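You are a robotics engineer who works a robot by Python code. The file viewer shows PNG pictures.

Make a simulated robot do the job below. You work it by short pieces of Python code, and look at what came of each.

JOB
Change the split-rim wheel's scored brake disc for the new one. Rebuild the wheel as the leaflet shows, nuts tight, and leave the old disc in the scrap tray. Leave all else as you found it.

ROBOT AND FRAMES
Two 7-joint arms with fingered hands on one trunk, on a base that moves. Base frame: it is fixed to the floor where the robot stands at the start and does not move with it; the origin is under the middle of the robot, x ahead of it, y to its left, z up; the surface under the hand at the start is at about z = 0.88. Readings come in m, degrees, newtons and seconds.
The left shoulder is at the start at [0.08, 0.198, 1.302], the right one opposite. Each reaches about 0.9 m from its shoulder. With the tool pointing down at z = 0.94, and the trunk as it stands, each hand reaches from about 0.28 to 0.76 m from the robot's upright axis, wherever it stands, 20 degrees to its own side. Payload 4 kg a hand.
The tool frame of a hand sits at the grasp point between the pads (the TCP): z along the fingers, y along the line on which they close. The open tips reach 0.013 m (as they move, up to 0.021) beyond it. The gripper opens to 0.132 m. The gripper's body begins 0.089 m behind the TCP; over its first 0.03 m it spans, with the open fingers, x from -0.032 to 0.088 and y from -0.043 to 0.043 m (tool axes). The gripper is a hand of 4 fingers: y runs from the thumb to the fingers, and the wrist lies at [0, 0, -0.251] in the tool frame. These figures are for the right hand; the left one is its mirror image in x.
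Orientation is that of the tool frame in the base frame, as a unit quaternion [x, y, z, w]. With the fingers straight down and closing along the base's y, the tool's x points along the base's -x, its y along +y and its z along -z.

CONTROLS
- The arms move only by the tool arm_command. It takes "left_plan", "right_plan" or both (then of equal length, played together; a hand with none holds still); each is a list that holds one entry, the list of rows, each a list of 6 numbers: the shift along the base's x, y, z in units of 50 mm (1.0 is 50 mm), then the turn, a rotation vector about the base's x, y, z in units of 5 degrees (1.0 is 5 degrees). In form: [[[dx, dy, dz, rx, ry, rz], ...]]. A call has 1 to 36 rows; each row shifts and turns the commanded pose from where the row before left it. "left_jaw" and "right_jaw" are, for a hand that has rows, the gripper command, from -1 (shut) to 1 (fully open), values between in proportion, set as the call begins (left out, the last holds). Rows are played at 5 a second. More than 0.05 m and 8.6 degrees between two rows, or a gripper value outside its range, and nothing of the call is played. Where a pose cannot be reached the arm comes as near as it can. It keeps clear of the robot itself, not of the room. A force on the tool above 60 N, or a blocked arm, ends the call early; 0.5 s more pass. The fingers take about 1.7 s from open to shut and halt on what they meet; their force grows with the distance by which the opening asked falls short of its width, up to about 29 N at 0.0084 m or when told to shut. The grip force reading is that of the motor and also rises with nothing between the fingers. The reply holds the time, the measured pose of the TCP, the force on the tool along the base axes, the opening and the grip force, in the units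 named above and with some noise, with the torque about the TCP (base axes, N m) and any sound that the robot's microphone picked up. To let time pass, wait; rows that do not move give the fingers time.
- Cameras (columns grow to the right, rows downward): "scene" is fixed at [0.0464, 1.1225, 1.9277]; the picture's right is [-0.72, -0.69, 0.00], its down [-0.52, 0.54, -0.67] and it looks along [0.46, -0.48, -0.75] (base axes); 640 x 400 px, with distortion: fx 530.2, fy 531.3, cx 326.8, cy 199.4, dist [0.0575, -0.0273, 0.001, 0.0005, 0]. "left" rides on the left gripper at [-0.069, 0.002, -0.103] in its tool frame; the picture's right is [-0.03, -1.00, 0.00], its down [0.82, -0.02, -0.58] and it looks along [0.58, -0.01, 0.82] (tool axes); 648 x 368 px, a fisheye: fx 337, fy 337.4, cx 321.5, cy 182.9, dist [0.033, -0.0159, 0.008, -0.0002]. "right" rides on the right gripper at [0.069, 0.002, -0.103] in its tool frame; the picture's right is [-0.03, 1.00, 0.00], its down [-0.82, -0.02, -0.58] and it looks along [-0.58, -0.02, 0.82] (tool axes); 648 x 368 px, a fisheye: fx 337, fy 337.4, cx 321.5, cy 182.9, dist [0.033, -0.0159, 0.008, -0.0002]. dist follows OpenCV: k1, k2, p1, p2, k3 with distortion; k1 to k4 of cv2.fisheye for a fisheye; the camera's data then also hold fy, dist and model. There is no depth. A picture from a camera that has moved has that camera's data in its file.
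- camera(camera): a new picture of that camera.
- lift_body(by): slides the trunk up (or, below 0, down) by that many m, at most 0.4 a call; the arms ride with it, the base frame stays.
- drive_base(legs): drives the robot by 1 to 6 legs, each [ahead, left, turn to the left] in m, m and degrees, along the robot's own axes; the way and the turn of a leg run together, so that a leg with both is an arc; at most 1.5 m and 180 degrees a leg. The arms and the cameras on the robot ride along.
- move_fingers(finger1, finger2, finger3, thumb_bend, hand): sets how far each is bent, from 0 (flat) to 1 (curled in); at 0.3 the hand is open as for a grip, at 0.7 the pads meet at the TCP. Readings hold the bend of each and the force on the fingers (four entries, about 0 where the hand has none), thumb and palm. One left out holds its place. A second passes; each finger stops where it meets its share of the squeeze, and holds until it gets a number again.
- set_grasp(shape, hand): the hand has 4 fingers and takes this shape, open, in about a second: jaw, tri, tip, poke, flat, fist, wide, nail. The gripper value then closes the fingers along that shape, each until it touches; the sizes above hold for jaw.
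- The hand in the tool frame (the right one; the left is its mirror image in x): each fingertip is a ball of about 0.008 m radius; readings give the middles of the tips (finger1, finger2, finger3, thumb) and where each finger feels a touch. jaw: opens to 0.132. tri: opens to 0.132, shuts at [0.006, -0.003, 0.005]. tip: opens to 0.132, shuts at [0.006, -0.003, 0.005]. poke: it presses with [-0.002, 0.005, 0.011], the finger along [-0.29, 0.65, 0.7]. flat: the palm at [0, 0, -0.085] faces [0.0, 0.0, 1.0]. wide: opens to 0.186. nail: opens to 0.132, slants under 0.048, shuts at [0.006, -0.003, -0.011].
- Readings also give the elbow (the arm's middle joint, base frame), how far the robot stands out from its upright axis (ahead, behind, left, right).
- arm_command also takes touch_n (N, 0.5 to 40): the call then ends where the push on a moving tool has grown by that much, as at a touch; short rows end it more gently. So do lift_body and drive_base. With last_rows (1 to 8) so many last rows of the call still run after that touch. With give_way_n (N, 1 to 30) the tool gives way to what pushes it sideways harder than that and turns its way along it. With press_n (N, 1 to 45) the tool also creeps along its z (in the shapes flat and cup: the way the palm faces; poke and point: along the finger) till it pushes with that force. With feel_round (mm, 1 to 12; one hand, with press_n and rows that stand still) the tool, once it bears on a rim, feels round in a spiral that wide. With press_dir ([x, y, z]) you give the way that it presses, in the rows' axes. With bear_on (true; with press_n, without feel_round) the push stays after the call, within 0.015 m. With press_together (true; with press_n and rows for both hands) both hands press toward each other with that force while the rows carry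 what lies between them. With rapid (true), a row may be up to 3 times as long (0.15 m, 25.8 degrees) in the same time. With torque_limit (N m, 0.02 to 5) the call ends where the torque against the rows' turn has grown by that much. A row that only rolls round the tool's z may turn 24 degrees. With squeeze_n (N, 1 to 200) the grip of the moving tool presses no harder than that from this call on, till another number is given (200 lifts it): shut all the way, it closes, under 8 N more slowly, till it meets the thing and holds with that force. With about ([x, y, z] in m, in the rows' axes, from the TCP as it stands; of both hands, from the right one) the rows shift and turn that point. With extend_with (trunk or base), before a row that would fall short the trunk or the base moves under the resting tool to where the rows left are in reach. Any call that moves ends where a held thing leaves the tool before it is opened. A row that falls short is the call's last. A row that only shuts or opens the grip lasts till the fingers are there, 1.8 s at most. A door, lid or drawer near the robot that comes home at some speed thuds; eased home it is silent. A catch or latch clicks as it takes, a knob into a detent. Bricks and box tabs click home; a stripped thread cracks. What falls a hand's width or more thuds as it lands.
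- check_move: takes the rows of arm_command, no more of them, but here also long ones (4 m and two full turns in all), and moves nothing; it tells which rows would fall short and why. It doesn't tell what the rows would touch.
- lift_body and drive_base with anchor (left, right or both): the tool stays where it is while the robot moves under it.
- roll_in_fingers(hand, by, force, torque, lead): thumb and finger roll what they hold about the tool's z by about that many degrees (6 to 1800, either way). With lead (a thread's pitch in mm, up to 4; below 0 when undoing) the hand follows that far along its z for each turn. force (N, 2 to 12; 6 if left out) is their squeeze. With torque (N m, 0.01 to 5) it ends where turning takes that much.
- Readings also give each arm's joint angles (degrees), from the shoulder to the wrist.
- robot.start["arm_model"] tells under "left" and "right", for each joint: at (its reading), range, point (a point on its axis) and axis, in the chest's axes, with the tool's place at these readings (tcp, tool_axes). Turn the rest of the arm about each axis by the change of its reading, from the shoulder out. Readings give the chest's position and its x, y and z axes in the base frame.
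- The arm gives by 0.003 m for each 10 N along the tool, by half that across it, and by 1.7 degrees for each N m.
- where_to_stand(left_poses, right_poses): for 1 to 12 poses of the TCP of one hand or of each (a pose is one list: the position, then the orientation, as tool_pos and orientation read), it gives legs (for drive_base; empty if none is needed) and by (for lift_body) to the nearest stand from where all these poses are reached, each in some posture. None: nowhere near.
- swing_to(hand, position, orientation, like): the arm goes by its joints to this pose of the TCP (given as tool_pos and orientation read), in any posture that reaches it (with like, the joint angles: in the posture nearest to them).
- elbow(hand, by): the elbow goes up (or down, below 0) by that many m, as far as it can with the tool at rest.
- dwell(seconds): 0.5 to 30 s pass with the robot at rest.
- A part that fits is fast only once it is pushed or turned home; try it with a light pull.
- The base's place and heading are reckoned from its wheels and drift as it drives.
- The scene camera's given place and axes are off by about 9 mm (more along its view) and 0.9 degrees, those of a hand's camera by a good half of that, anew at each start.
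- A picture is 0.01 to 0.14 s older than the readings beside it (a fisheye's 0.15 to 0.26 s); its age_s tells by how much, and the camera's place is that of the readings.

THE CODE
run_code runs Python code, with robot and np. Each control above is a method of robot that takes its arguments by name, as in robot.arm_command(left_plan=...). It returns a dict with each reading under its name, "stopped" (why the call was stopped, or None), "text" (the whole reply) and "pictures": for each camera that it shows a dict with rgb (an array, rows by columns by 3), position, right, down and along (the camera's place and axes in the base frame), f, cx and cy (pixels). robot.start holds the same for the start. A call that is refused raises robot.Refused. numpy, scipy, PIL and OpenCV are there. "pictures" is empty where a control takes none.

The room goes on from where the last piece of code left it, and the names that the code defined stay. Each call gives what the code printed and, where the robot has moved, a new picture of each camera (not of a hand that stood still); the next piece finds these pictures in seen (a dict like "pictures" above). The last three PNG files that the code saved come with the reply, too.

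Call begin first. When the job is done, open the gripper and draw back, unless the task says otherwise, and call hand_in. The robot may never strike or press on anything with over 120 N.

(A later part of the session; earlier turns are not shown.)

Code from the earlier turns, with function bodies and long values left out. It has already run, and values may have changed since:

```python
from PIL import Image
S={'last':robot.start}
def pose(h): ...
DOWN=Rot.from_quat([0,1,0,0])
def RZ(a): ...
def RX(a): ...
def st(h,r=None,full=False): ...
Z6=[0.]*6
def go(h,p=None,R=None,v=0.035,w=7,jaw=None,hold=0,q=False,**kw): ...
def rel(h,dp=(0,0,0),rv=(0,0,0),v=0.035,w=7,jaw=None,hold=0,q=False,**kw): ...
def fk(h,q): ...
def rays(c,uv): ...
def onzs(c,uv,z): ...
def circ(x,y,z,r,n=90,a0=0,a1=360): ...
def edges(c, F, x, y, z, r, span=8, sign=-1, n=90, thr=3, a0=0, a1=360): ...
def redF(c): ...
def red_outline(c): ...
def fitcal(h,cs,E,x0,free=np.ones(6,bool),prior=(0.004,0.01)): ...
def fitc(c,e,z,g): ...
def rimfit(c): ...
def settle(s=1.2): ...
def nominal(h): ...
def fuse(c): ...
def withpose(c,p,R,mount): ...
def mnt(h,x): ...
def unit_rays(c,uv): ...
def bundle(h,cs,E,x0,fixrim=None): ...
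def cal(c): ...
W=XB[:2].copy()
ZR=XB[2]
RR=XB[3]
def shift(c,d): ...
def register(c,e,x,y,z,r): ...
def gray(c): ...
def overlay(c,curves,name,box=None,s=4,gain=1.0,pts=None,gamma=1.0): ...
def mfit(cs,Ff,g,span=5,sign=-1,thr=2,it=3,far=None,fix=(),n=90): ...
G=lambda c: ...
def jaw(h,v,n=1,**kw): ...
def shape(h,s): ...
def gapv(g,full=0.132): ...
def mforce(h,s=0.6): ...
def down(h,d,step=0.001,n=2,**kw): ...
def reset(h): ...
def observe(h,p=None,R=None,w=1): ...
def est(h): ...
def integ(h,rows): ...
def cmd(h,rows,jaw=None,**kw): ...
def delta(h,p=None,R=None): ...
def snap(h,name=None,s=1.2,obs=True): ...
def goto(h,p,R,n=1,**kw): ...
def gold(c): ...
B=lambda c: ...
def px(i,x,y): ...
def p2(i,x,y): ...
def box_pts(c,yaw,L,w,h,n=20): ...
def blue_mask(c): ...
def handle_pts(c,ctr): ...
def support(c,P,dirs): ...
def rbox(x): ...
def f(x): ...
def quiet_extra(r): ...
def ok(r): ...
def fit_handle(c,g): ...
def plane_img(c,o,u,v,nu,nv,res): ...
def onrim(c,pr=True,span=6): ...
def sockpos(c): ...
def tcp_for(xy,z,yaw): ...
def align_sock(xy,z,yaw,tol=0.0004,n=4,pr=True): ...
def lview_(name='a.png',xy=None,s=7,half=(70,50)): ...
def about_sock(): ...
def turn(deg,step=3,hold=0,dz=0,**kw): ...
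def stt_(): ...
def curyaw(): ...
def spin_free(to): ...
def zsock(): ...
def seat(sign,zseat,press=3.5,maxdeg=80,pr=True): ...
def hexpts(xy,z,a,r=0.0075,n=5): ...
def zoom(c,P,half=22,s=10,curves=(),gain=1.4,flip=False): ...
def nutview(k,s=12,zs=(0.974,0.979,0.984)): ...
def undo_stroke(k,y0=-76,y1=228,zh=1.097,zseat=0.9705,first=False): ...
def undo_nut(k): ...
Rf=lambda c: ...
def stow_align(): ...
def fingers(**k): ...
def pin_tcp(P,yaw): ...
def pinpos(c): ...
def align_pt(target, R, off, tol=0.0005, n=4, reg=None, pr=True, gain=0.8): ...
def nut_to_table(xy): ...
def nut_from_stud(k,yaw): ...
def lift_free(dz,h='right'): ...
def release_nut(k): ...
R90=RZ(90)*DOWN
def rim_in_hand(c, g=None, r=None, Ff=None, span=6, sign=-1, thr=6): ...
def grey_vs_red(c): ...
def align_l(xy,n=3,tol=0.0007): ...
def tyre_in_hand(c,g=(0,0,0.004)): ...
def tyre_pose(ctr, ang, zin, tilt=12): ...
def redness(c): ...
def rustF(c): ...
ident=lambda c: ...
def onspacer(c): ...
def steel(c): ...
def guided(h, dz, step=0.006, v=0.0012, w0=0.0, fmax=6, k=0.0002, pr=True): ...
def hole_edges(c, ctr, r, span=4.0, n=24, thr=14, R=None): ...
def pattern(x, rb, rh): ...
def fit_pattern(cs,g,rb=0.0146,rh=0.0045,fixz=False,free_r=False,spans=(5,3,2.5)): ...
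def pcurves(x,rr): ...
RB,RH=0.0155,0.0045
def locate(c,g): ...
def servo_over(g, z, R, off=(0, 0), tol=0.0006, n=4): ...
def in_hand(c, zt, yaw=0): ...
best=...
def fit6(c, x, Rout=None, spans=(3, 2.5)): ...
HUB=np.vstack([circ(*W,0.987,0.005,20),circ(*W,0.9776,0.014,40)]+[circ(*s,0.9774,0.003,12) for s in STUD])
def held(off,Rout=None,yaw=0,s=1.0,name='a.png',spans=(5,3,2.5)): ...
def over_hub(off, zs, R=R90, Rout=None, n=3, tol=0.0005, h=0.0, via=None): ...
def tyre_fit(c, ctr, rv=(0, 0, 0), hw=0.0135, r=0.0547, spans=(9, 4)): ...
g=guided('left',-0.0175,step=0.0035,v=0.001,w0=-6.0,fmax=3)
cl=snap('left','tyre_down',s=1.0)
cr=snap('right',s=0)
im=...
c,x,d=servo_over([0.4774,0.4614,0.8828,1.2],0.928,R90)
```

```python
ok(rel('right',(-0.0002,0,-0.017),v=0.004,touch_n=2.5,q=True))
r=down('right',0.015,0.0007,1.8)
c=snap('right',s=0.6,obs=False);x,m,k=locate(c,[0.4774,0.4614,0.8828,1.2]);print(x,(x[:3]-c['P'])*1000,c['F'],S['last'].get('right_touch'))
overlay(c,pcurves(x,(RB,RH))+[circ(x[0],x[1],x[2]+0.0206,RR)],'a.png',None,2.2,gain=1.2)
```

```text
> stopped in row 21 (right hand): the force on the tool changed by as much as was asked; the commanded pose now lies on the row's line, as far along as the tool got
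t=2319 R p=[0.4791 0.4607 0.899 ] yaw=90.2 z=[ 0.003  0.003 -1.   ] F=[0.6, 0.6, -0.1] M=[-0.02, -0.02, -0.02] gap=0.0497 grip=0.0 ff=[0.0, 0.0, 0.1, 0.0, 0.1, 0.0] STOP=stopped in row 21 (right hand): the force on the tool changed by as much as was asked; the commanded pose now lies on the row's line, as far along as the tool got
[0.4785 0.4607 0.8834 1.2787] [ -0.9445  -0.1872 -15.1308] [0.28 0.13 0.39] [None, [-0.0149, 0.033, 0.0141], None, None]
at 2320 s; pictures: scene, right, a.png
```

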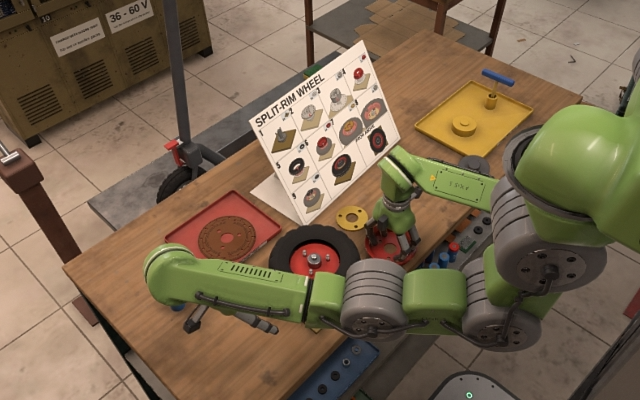

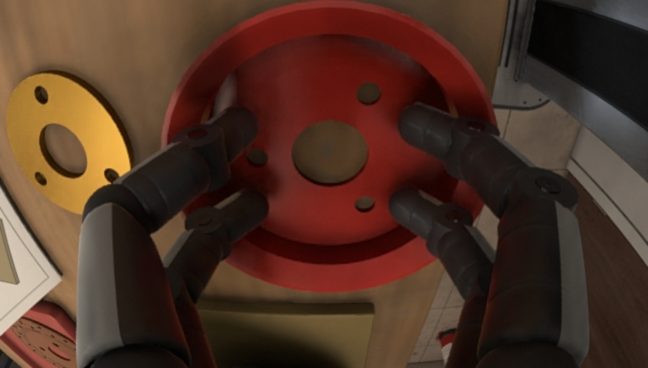

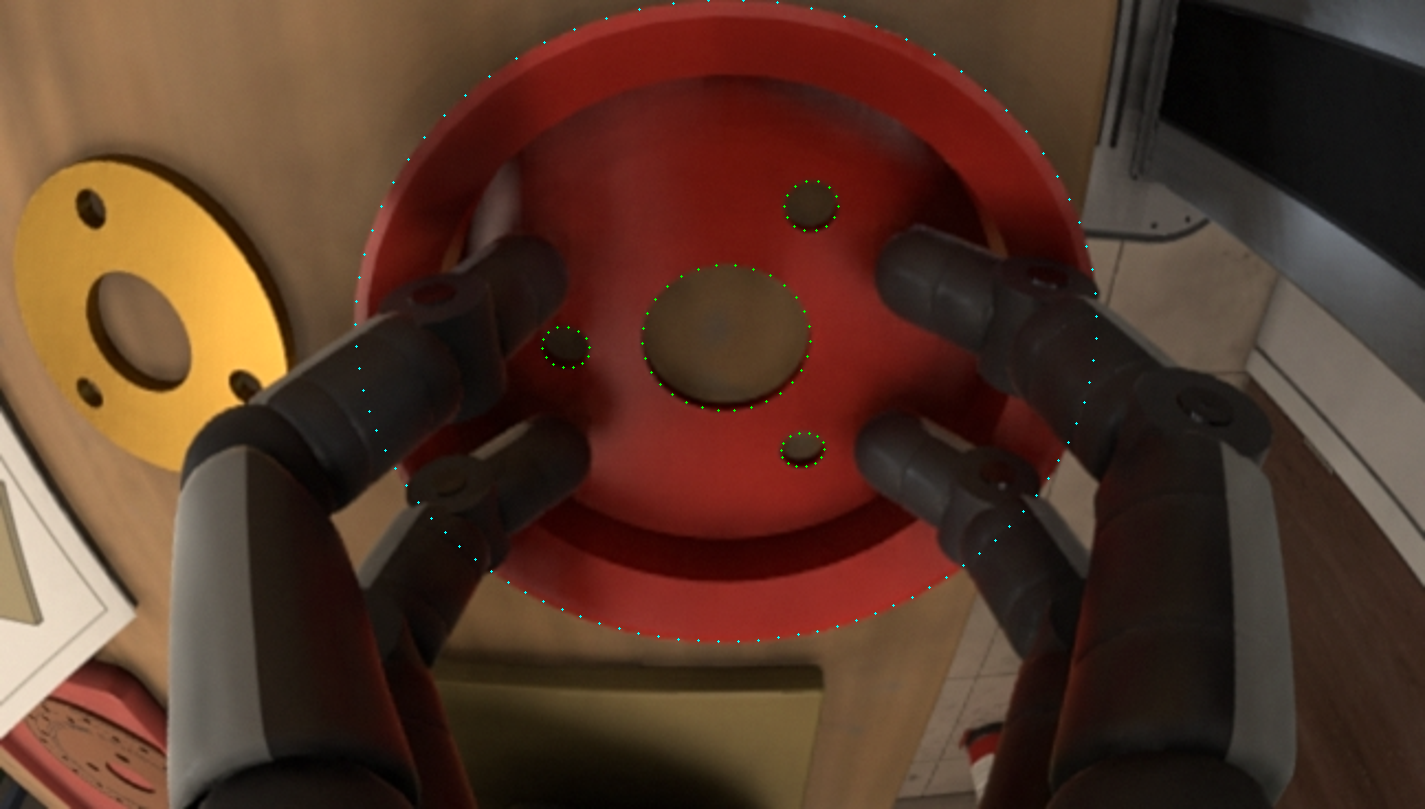

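```python
ok(rel('right',(-0.0007,0,0.003),v=0.001,hold=2,q=True))
for g in (0.054,0.0575,0.061,0.0645):
    r=jaw('right',gapv(g),3);r=settle(0.5);print(g,r['right_finger_gap'],r['right_finger forces'],r['right_mean force'],r.get('right_touch'))
    if min(np.array(r['right_finger forces'])[[0,1,2,4]])>18: break
c=snap('right',s=0.5,obs=False);x,m,k=locate(c,[0.4778,0.4610,0.8828,1.2]);print(x,(x[:3]-c['P'])*1000,c['F'])
```

```text
0.054 0.0531 [0.0, 0.1, 0.0, 0.0, 0.0, 0.0] [0.46, 0.07, -0.36] None
0.0575 0.0568 [0.0, 0.0, 0.0, 0.0, 0.0, 0.0] [0.25, 0.08, 0.15] None
0.061 0.0598 [0.0, 3.3, 2.1, 0.1, 1.6, 0.0] [-0.35, -0.59, 1.94] [None, [-0.021, 0.0453, 0.0059], [-0.0224, -0.0454, 0.0065], [0.0227, -0.0465, 0.0064]]
0.0645 0.0614 [4.5, 9.8, 9.1, 0.0, 11.0, 0.0] [-0.23, -0.62, 2.62] [[0.0207, 0.0457, 0.006], [-0.0219, 0.0449, 0.0074], [-0.0229, -0.0459, 0.0075], [0.0226, -0.0459, 0.0061]]
[0.4783 0.4612 0.8814 1.4009] [  0.148  -0.117 -19.521] [-0.07 -0.86  3.32]
at 2328 s; pictures: scene, right
```

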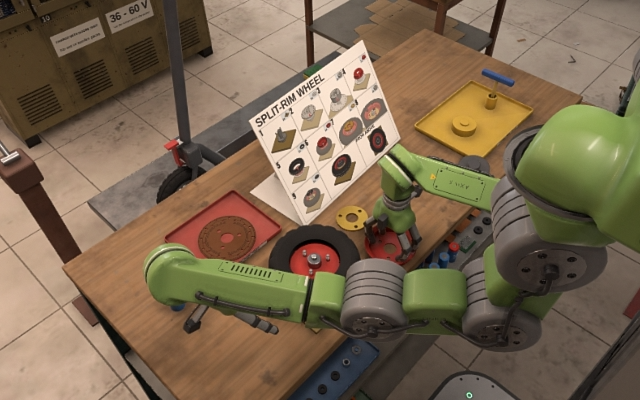

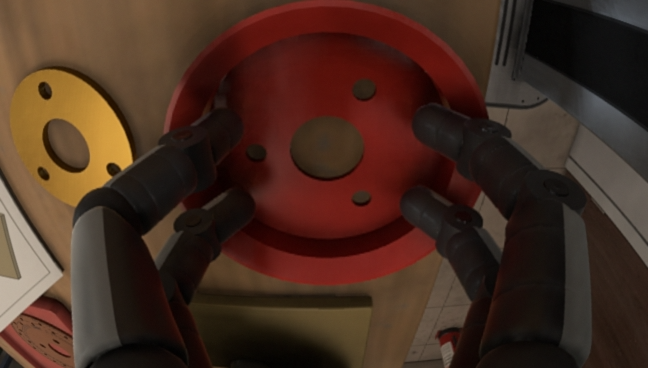

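```python
r=settle(1.0);print(r['right_finger_gap'],r['right_finger forces'],r['right_mean force'])
r=rel('right',(0,0,0.005),v=0.001,hold=2)
for i in range(3):
    c=snap('right',s=1.5,obs=False);o=c['P']+c['R'].apply([0,0,0.0195]);x,m,k=locate(c,[*o,1.3]);print(x,(x[:3]-c['P'])*1000,m,c['F'],S['last']['right_finger forces'],S['last']['right_finger_gap'])
```

```text
0.062 [7.5, 14.2, 11.4, 0.0, 16.1, 0.0] [-0.38, -0.33, 2.83]
t=2331 R p=[0.4779 0.4597 0.9062] yaw=90.2 z=[ 0.001  0.001 -1.   ] F=[1.1, 0.2, -2.0] M=[-0.03, -0.01, -0.05] gap=0.0618 grip=0.0 ff=[11.3, 17.8, 16.5, 0.1, 19.0, 0.0]
[0.4776 0.4604 0.8857 1.4508] [ -0.2324   0.0003 -20.0069] 0.063 [-0.05  0.03 -1.44] [13.3, 21.7, 19.0, 0.0, 21.1, 0.0] 0.0621
[0.4777 0.4604 0.8857 1.3902] [ -0.1848   0.0025 -19.9097] 0.062 [-0.11  0.05 -1.29] [16.0, 23.6, 19.5, 0.1, 21.7, 0.0] 0.0623
[0.4779 0.4603 0.8857 1.3843] [ -0.0022  -0.0304 -19.904 ] 0.063 [-0.12 -0.01 -1.43] [18.3, 24.9, 21.2, 0.1, 22.2, 0.0] 0.0624
at 2336 s; pictures: scene, right
```

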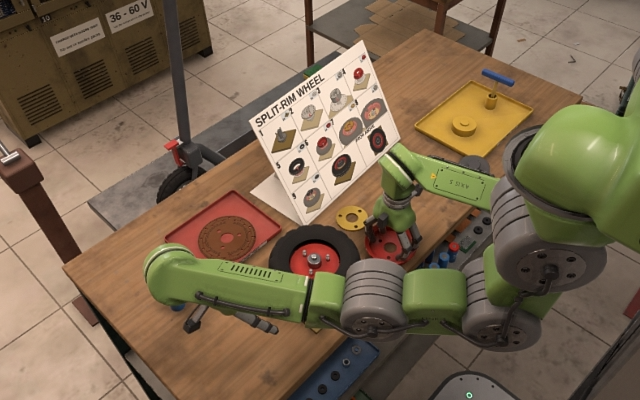

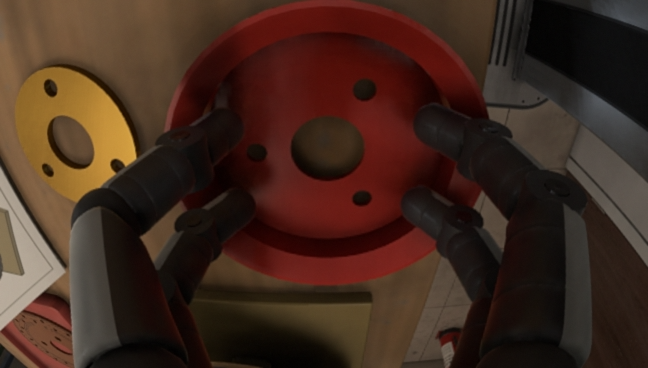

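```python
OFF=np.array([0,0,0.0199]);RU=RZ(-1.2)*R90
ok(go('right',[0.48,0.465,1.025],RU,v=0.012,q=True));st('right')
ok(go('right',[0.53,0.61,1.025],RU,v=0.02,q=True))
c,ctr,Rp,OFF=over_hub(OFF,(1.025,1.005),R=RU,Rout=None,h=0.003)
st('right')
lview_('b.png',half=(160,110),s=4);
```

```text
t=2338 R p=[0.4802 0.4653 1.0229] yaw=88.7 z=[-0.003 -0.003 -1.   ] F=[0.3, -0.5, -1.4] M=[-0.01, -0.03, 0.04] gap=0.0624 grip=0.0 ff=[21.1, 25.2, 22.4, 0.0, 22.8, 0.0]
part [0.5398 0.6528 0.9834] err mm [ 0.73 -0.09] rot [-0.3  -0.14  0.02] 0.083 95 off [0.0001 0.0001 0.02  ] F [-0.05 -0.13 -1.32]
part [0.5399 0.6529 0.9832] err mm [ 0.66 -0.17] rot [ 0.03 -0.25  0.04] 0.095 94 off [0.0001 0.0001 0.0202] F [-0.25  0.19 -1.57]
part [0.5411 0.6529 0.9825] err mm [-0.61 -0.25] rot [-0.05 -0.42 -0.02] 0.094 97 off [0.0001 0.0001 0.0201] F [ 0.15 -0.1  -1.4 ]
t=2347 R p=[0.5411 0.6532 1.0023] yaw=88.8 z=[-0.003  0.003 -1.   ] F=[-0.2, 0.5, -2.4] M=[-0.01, 0.0, 0.0] gap=0.0627 grip=0.1 ff=[24.3, 25.2, 24.8, 0.1, 25.4, 0.0]
at 2347 s; pictures: scene, right, a.png, b.png
```

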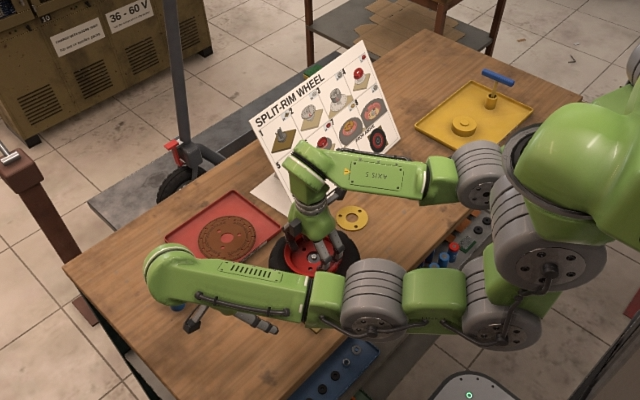

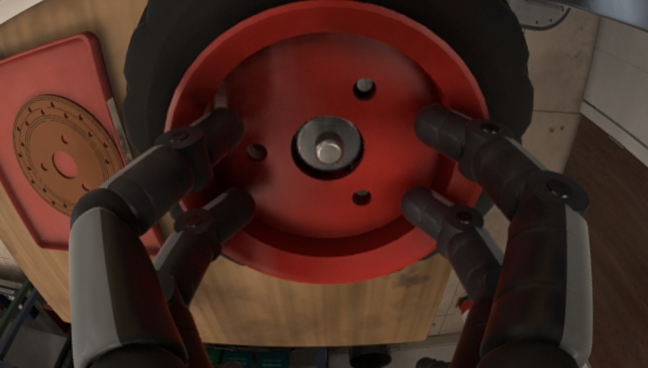

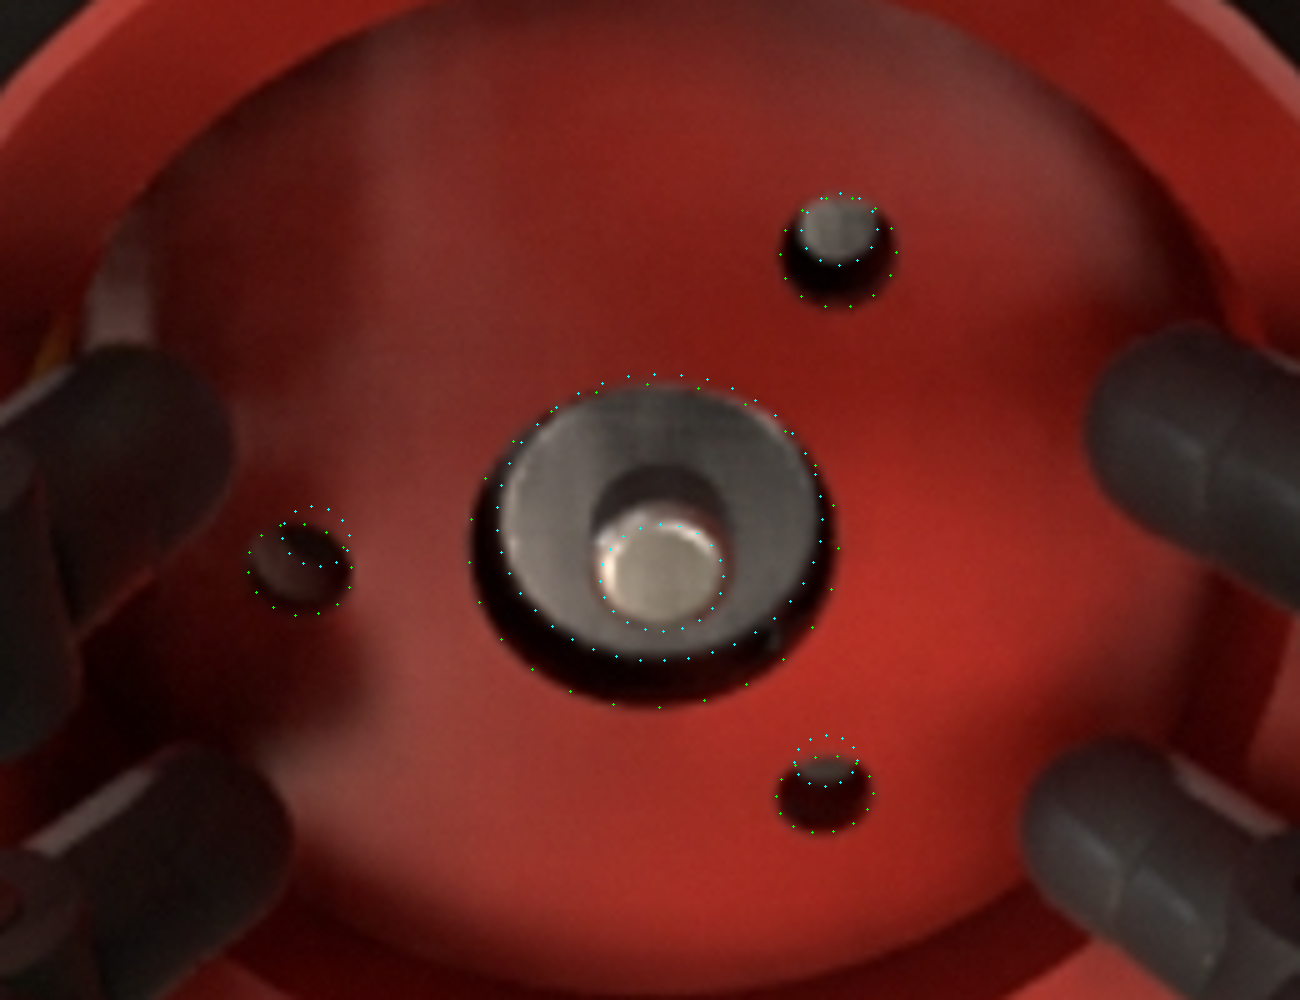

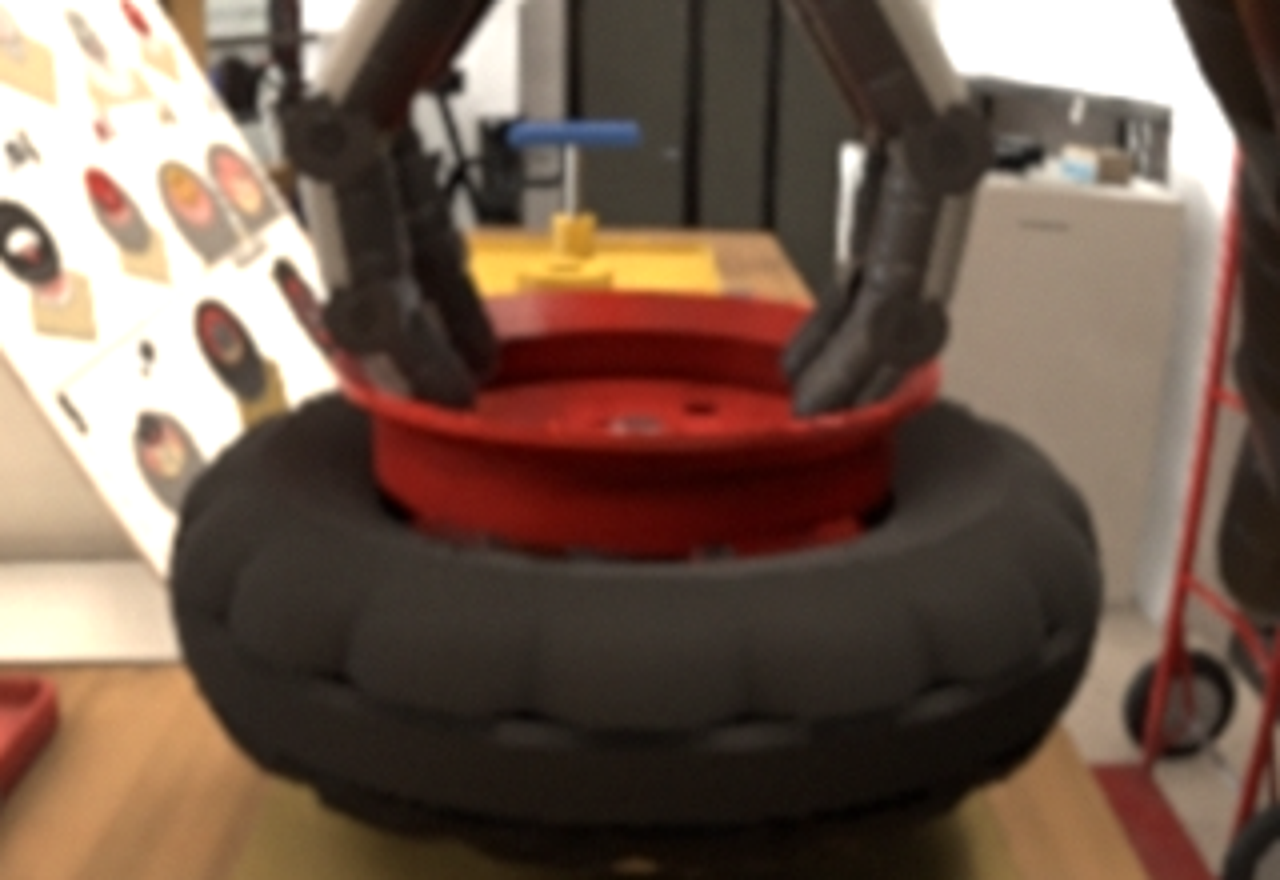

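```python
ok(rel('right',(-0.0003,-0.0001,0),q=True))
g=guided('right',-0.016,step=0.0032,v=0.001,w0=-1.3,fmax=2.5)
print(g)
if g: r=down('right',0.010,0.0007,3.5)
c=snap('right',s=0.8,obs=False);print(c['P'],c['F']);c2=onrim(c)
overlay(c,[HUB,circ(*W,ZR,RR)],'a.png',None,2.2,gain=1.3)
lview_('b.png',half=(160,110),s=4);
```

```text
z [0.5404, 0.6529, 0.999] F [ 0.16 -0.31 -1.61] M [0.03, 0.0, -0.03] [0.0077, 0.0093, 0.0085, 0.0057]
  z [0.5404, 0.6511, 0.9977] F [-0.16  0.26 -1.  ] M [0.0, 0.02, 0.0] [0.0086, 0.009, 0.0084, 0.006]
  z [0.5399, 0.6529, 0.9934] F [-0.13  0.1  -1.42] M [0.01, 0.01, -0.01] [0.0076, 0.0091, 0.0089, 0.0055]
  z [0.54, 0.6535, 0.99] F [-0.13  0.46 -1.31] M [-0.05, 0.01, 0.0] [0.008, 0.0085, 0.009, 0.0052]
  z [0.5404, 0.6527, 0.9867] F [ 0.2   0.3  -1.11] M [0.0, 0.01, -0.01] [0.0075, 0.0091, 0.0089, 0.0062]
True
   > stopped in row 11 (right hand): the force on the tool changed by as much as was asked; the commanded pose now lies on the row's line, as far along as the tool got
t=2359 R p=[0.5402 0.6532 0.9816] yaw=88.8 z=[-0.001  0.001 -1.   ] F=[-0.4, -0.3, 0.8] M=[0.09, 0.03, -0.03] gap=0.0628 grip=0.1 ff=[23.9, 25.5, 24.8, 0.1, 25.3, 0.0] STOP=stopped in row 11 (right hand): the force on the tool changed by as much as was asked; the commanded pose now lies on the row's line, as far along as the tool got
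[0.5413 0.6529 0.9824] [ 0.05 -0.33  0.19]
reg [-0.48 -0.15  0.05] 60 0.062 TCP [0.5408 0.6528 0.9824]
at 2360 s; pictures: scene, right, a.png, b.png
```

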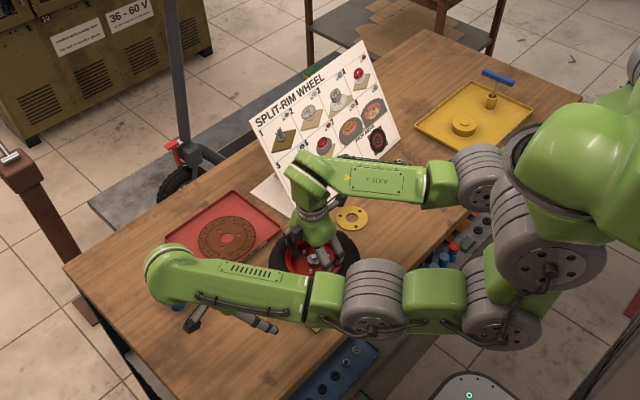

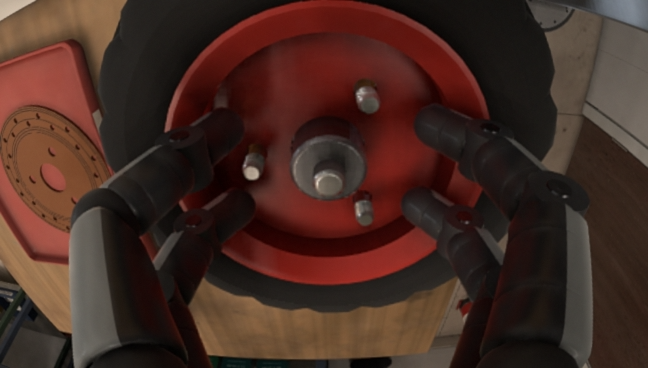

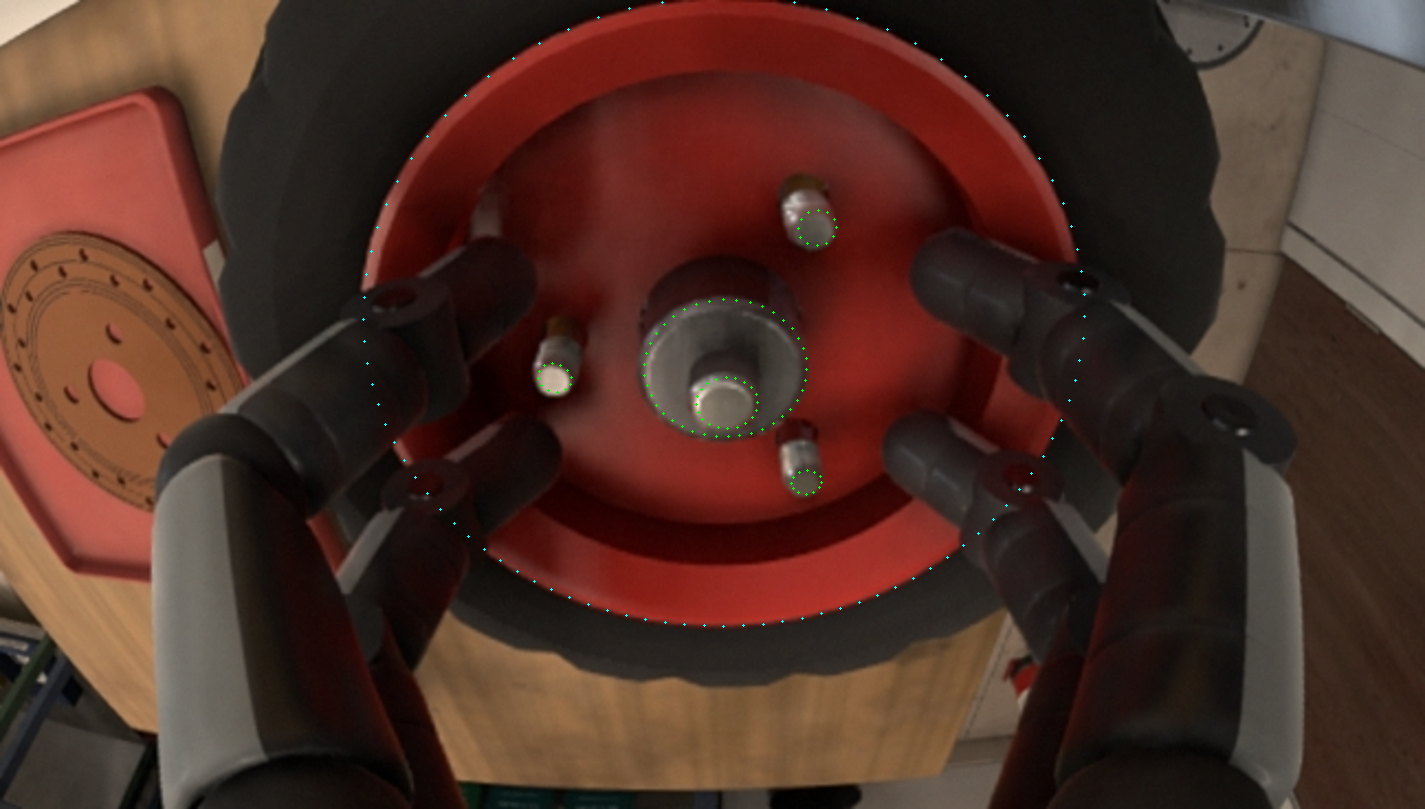

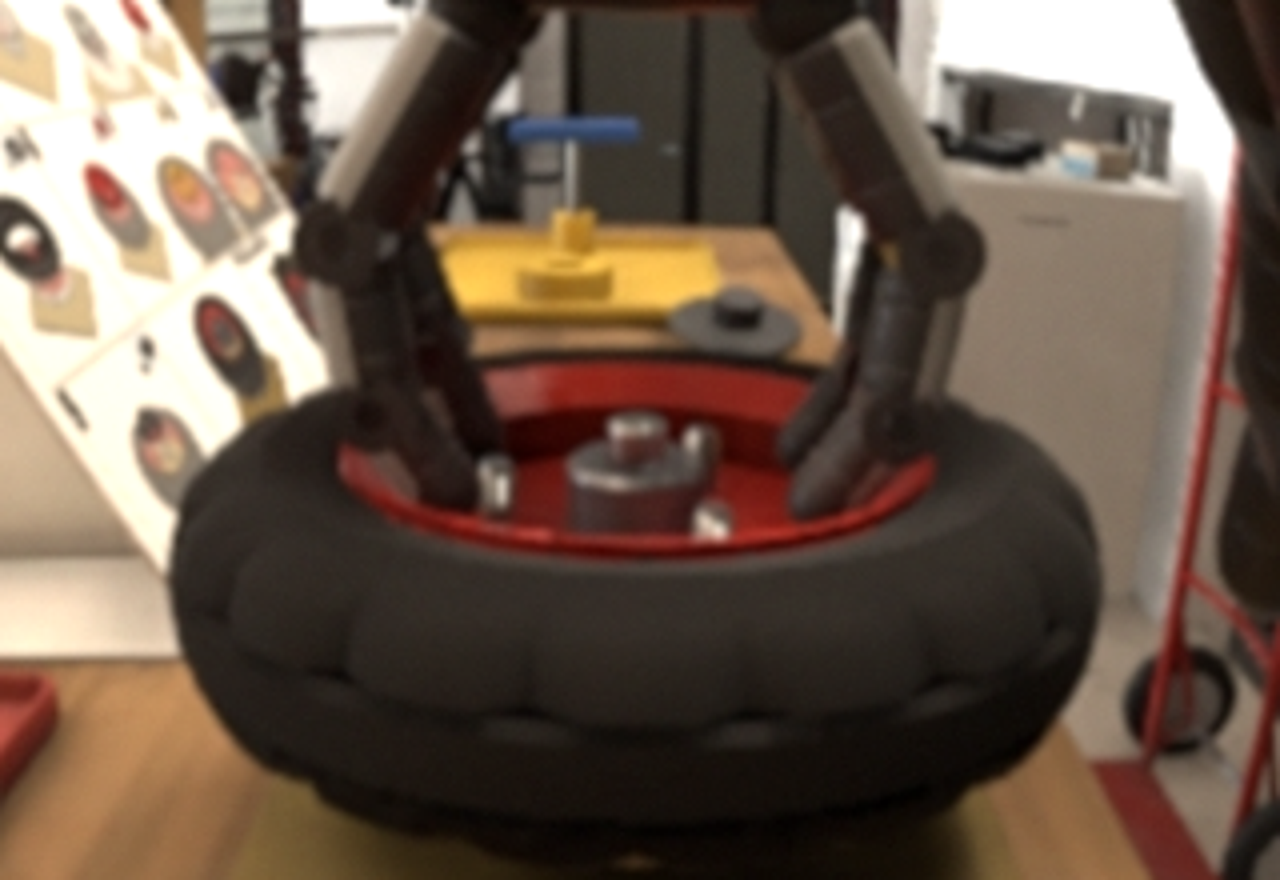

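```python
r=jaw('right',gapv(0.052),3);settle(0.6);st('right')
lift_free(0.015);st('right')
ok(rel('right',(0,0,1.04-pose('right')[0][2]),v=0.012,q=True))
c=snap('right','rimU_seated',s=0.8);c2=onrim(c)
overlay(c,[HUB,circ(*W,ZR,RR)],'b.png',None,2.2,gain=1.3)
jaw('right',gapv(0.060),1)
ok(go('right',[0.56,0.48,1.03],R90,q=True))
ok(go('right',[0.59,0.455,1.0],DOWN,q=True))
ok(go('right',[0.607,0.4535,0.95],DOWN,v=0.02,q=True))
c,x,d=servo_over([0.607,0.4535,0.8843,30.4],0.915,DOWN,tol=0.0005)
ctr,Rp,m,n,cur=fit6(c,x,None)
g,mm,nn=mfit([c],lambda c:c['rgb'][...,0].astype(float)-c['rgb'][...,2],[*x[:3],0.039],span=6,thr=4,fix=(2,));print(g,mm,nn)
overlay(c,pcurves(x,(RB,RH))+[circ(*g)],'a.png',None,2.2,gain=1.0);st('right')
```

```text
t=2361 R p=[0.5395 0.6518 0.9836] yaw=88.9 z=[ 0.  0. -1.] F=[-0.5, -0.3, 0.3] M=[-0.01, 0.0, 0.0] gap=0.0519 grip=0.0 ff=[0.0, 0.0, 0.0, 0.1, 0.0, 0.0]
t=2362 R p=[0.5397 0.6518 0.9968] yaw=88.9 z=[ 0.  0. -1.] F=[-1.5, 0.3, 0.5] M=[0.04, 0.01, 0.0] gap=0.0516 grip=0.0 ff=[0.1, 0.0, 0.1, 0.0, 0.0, 0.0]
reg [ 0.57 -0.02  0.8 ] 64 0.055 TCP [0.5404 0.6533 1.0398]
  part [ 0.6062  0.4525  0.8844 30.3463] rel [ -0.81  -0.4  -31.44] 0.065 103 tilt [ 0.0029 -0.0016]
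  part [ 0.6058  0.4528  0.8846 30.2755] rel [ -0.51  -0.03 -31.57] 0.063 100 tilt [ 0.0029 -0.0016]
  part [ 0.6056  0.453   0.884  30.2731] rel [ -0.24   0.34 -31.71] 0.068 100 tilt [ 0.0028 -0.0013]
[0.6057 0.4531 0.884  0.04  ] 0.046 82
t=2376 R p=[0.6057 0.4527 0.9167] yaw=0.0 z=[ 0.002 -0.002 -1.   ] F=[0.1, -0.2, 0.8] M=[-0.01, -0.02, 0.02] gap=0.0592 grip=0.1 ff=[0.0, 0.1, 0.1, 0.1, 0.1, 0.0]
at 2376 s; pictures: scene, right, b.png, a.png
```

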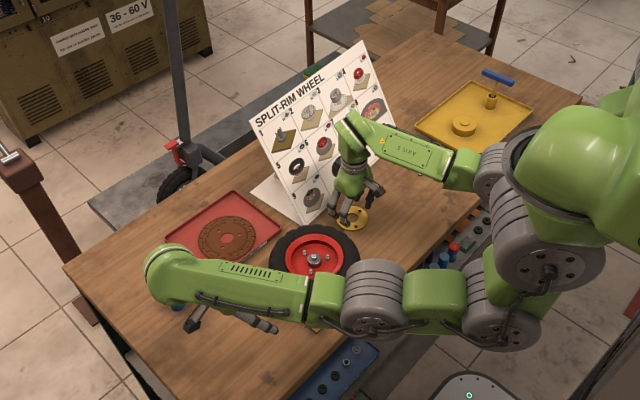

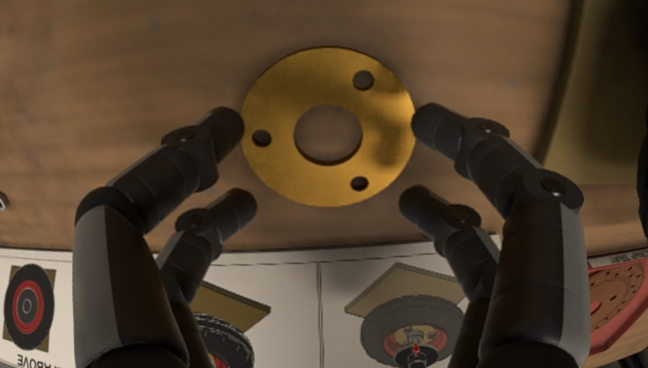

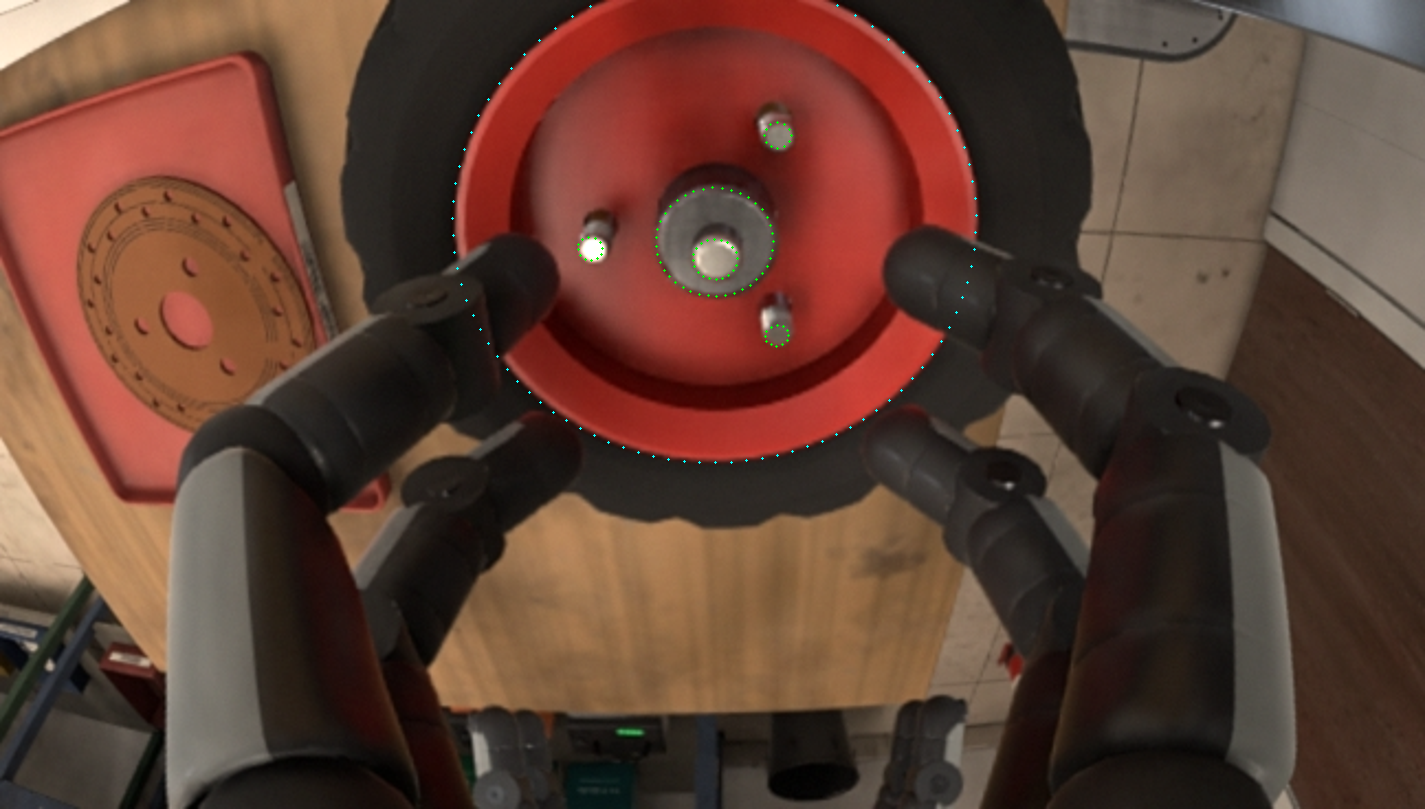

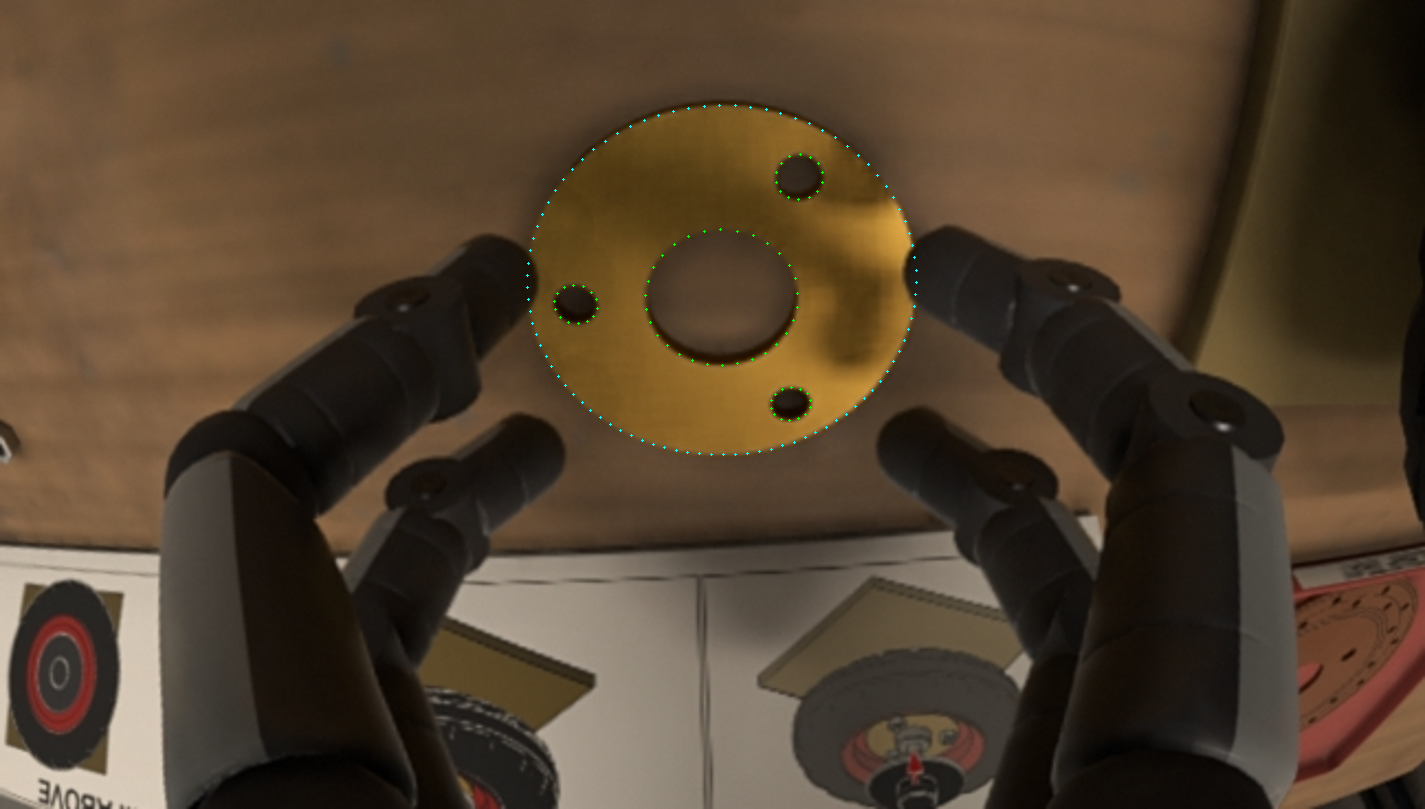

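```python
ok(rel('right',(-0.0001,0.0002,-0.012),v=0.003,touch_n=2.5,q=True))
r=down('right',0.015,0.0007,1.8);print(r.get('right_touch'))
r=cmd('right',[Z6]*6,press_n=4.5);st('right');print(r.get('right_touch'))
r=cmd('right',[Z6]*8,gapv(0.044),press_n=4.5,squeeze_n=10);st('right');print(r.get('right_touch'))
r=settle(0.8);st('right');print(r['right_mean force'],r.get('right_touch'))
```

```text
> stopped in row 14 (right hand): the force on the tool changed by as much as was asked; the commanded pose now lies on the row's line, as far along as the tool got
t=2381 R p=[0.6066 0.4535 0.8972] yaw=0.0 z=[ 0.002 -0.002 -1.   ] F=[-0.4, 0.0, 1.1] M=[-0.01, 0.03, -0.04] gap=0.0598 grip=0.0 ff=[0.1, 0.4, 0.2, 0.0, 0.3, 0.1] STOP=stopped in row 14 (right hand): the force on the tool changed by as much as was asked; the commanded pose now lies on the row's line, as far along as the tool got
[None, [-0.0164, 0.0358, 0.0125], None, [0.0166, -0.036, 0.0117]]
t=2383 R p=[0.6064 0.4533 0.8966] yaw=0.0 z=[ 0.002  0.    -1.   ] F=[-0.4, 0.1, 6.1] M=[0.05, 0.01, -0.04] gap=0.06 grip=0.1 ff=[2.2, 1.0, 0.8, 0.0, 1.2, 0.0]
[[0.0186, 0.0361, 0.0118], [-0.0169, 0.0367, 0.0119], [-0.0169, -0.035, 0.0125], [0.0163, -0.0363, 0.0119]]
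t=2384 R p=[0.6071 0.4527 0.8975] yaw=0.1 z=[ 0.004  0.    -1.   ] F=[0.4, 0.0, 4.1] M=[0.05, 0.01, 0.02] gap=0.0544 grip=9.9 ff=[9.8, 10.1, 8.5, 0.0, 9.5, 0.1]
[[0.0137, 0.0368, 0.0137], [-0.0152, 0.0373, 0.0133], [-0.0144, -0.0361, 0.0137], [0.0153, -0.0369, 0.0144]]
t=2385 R p=[0.6071 0.4527 0.8975] yaw=0.1 z=[ 0.004  0.    -1.   ] F=[-0.5, 1.1, 4.9] M=[0.05, 0.01, 0.02] gap=0.0544 grip=9.9 ff=[9.8, 10.2, 8.6, 0.0, 9.4, 0.0]
[-0.25, 0.33, 4.0] [[0.0142, 0.0373, 0.0142], [-0.0156, 0.0374, 0.0136], [-0.0137, -0.0365, 0.0144], [0.015, -0.0375, 0.0145]]
at 2385 s; pictures: scene, right
```

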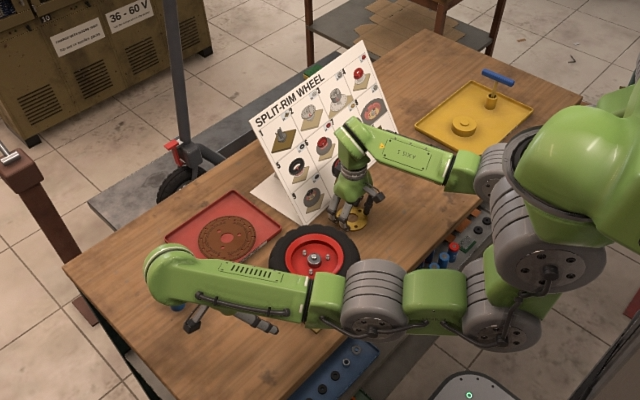

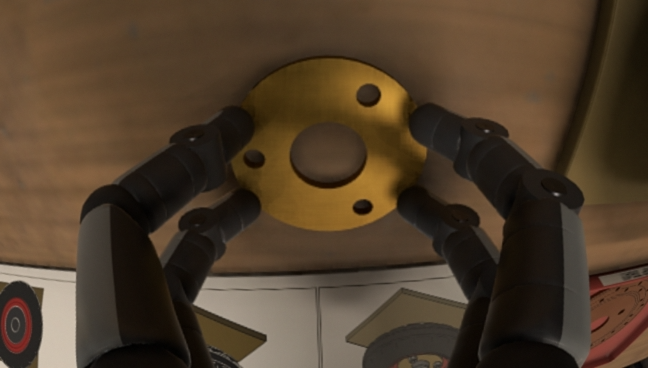

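```python
ok(rel('right',(0,0,0.006),v=0.001,hold=2,q=True));st('right')
for i in range(2):
    c,ctr,Rp,OFF=held([0,0,0.013],0.04,yaw=30.3,s=1.2)
st('right');print(S['last'].get('right_touch'))
```

```text
t=2387 R p=[0.6067 0.4528 0.9011] yaw=0.0 z=[ 0.002 -0.002 -1.   ] F=[-0.3, 0.3, -1.5] M=[0.0, -0.04, -0.04] gap=0.0539 grip=9.4 ff=[9.7, 8.9, 8.4, 0.0, 9.3, 0.0]
part [0.6011 0.4512 0.9012] err mm [-60.58 201.47] rot [-2.33  4.15 27.52] 0.287 63 off [ 0.0063 -0.001   0.0015] F [ 0.19 -0.02 -1.32]
part [0.6041 0.4524 0.8932] err mm [-63.53 200.3 ] rot [-0.14  2.89 31.9 ] 0.467 61 off [0.0033 0.0002 0.0093] F [ 0.16 -0.14  0.  ]
t=2389 R p=[0.6078 0.4519 0.9031] yaw=0.0 z=[ 0.002 -0.002 -1.   ] F=[0.0, 0.1, -0.5] M=[0.01, -0.01, 0.01] gap=0.0427 grip=0.0 ff=[0.0, 0.1, 0.1, 0.1, 0.0, 0.0]
None
at 2389 s; pictures: scene, right, a.png
```

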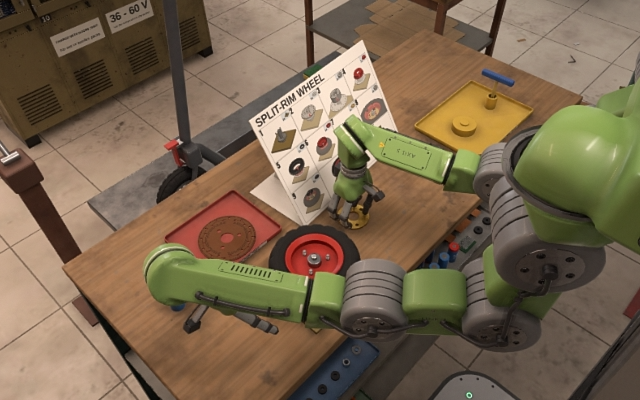

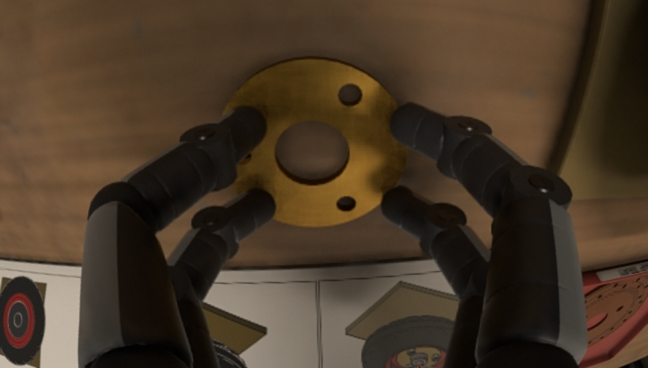

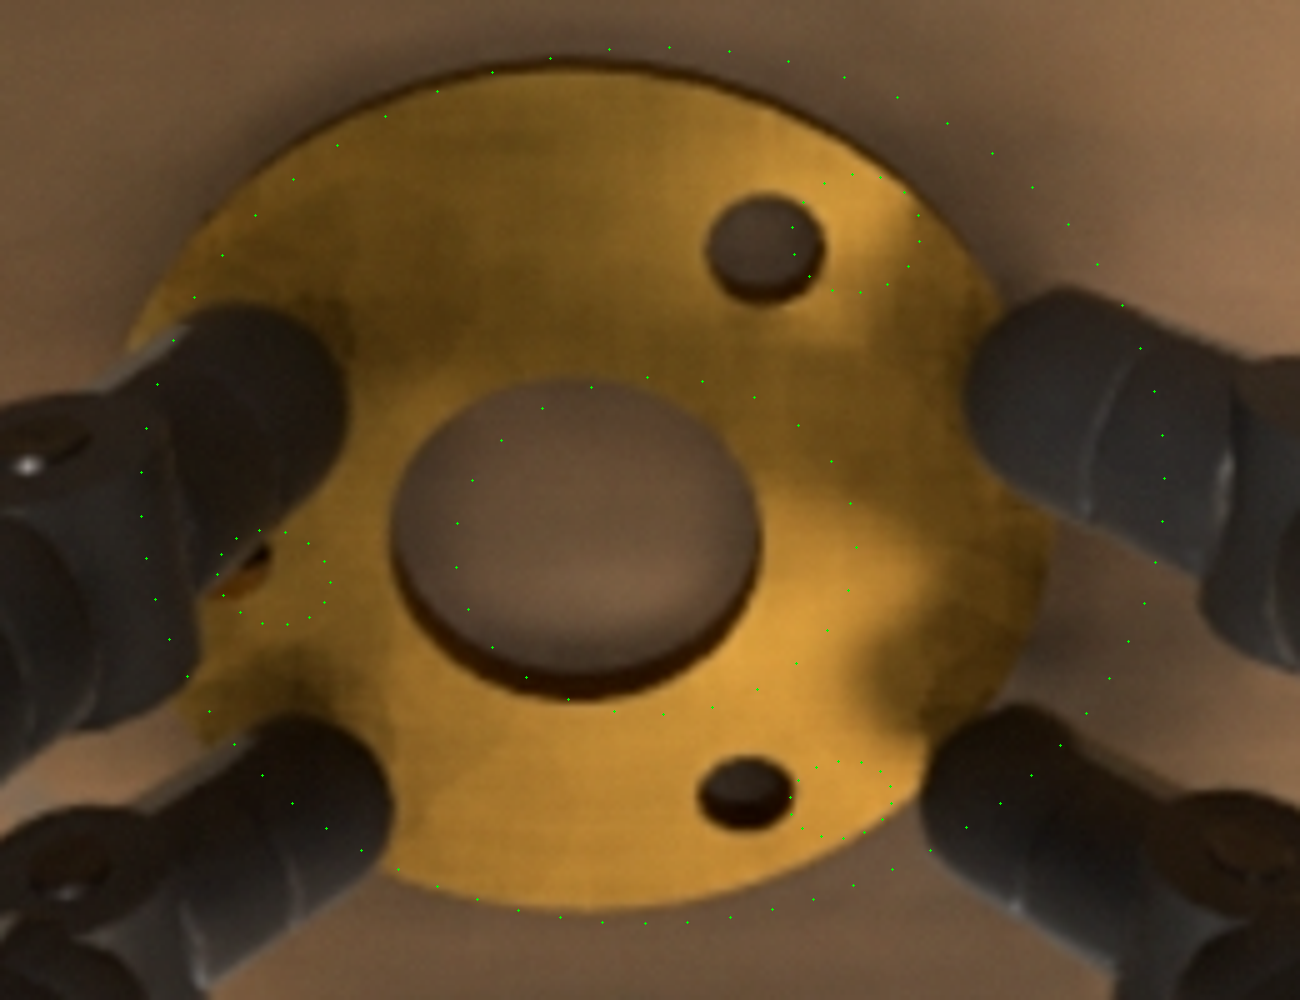

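```python
ok(rel('right',(0,0,0.012),v=0.003,q=True));jaw('right',gapv(0.061),2)
c=snap('right',s=0.8)
best=None
for dy in (-0.005,-0.007,-0.009):
    x,rr,m,n=fit_pattern([c],[0.6065,0.4535+dy,0.8843,30.3],RB,RH,spans=(7,4,2.5));print(x,m,n)
    if best is None or m<best[1]: best=(x,m)
PL=best[0].copy();PL[2]=0.8843
RP=RZ(PL[3]-30.3)*DOWN
c,x,d=servo_over(PL,0.912,RP,tol=0.0004)
overlay(c,pcurves(x,(RB,RH))+[circ(*x[:3],0.04)],'a.png',None,2.2,gain=1.0);st('right',full=True)
```

```text
> stopped in row 2 (right hand): the held thing left the tool; the commanded pose is now the measured one
Traceback (most recent call last):
  File "code133", line 1, in <module>
    ok(rel('right',(0,0,0.012),v=0.003,q=True));jaw('right',gapv(0.061),2)
    ~~^^^^^^^^^^^^^^^^^^^^^^^^^^^^^^^^^^^^^^^^^
  File "code30", line 9, in ok
    if r['stopped'] or 'out of reach' in r['text']: raise RuntimeError('unexpected: '+str(r['stopped']))
                                                    ^^^^^^^^^^^^^^^^^^^^^^^^^^^^^^^^^^^^^^^^^^^^^^^^^^^^
RuntimeError: unexpected: stopped in row 2 (right hand): the held thing left the tool; the commanded pose is now the measured one
at 2390 s; pictures: scene
```

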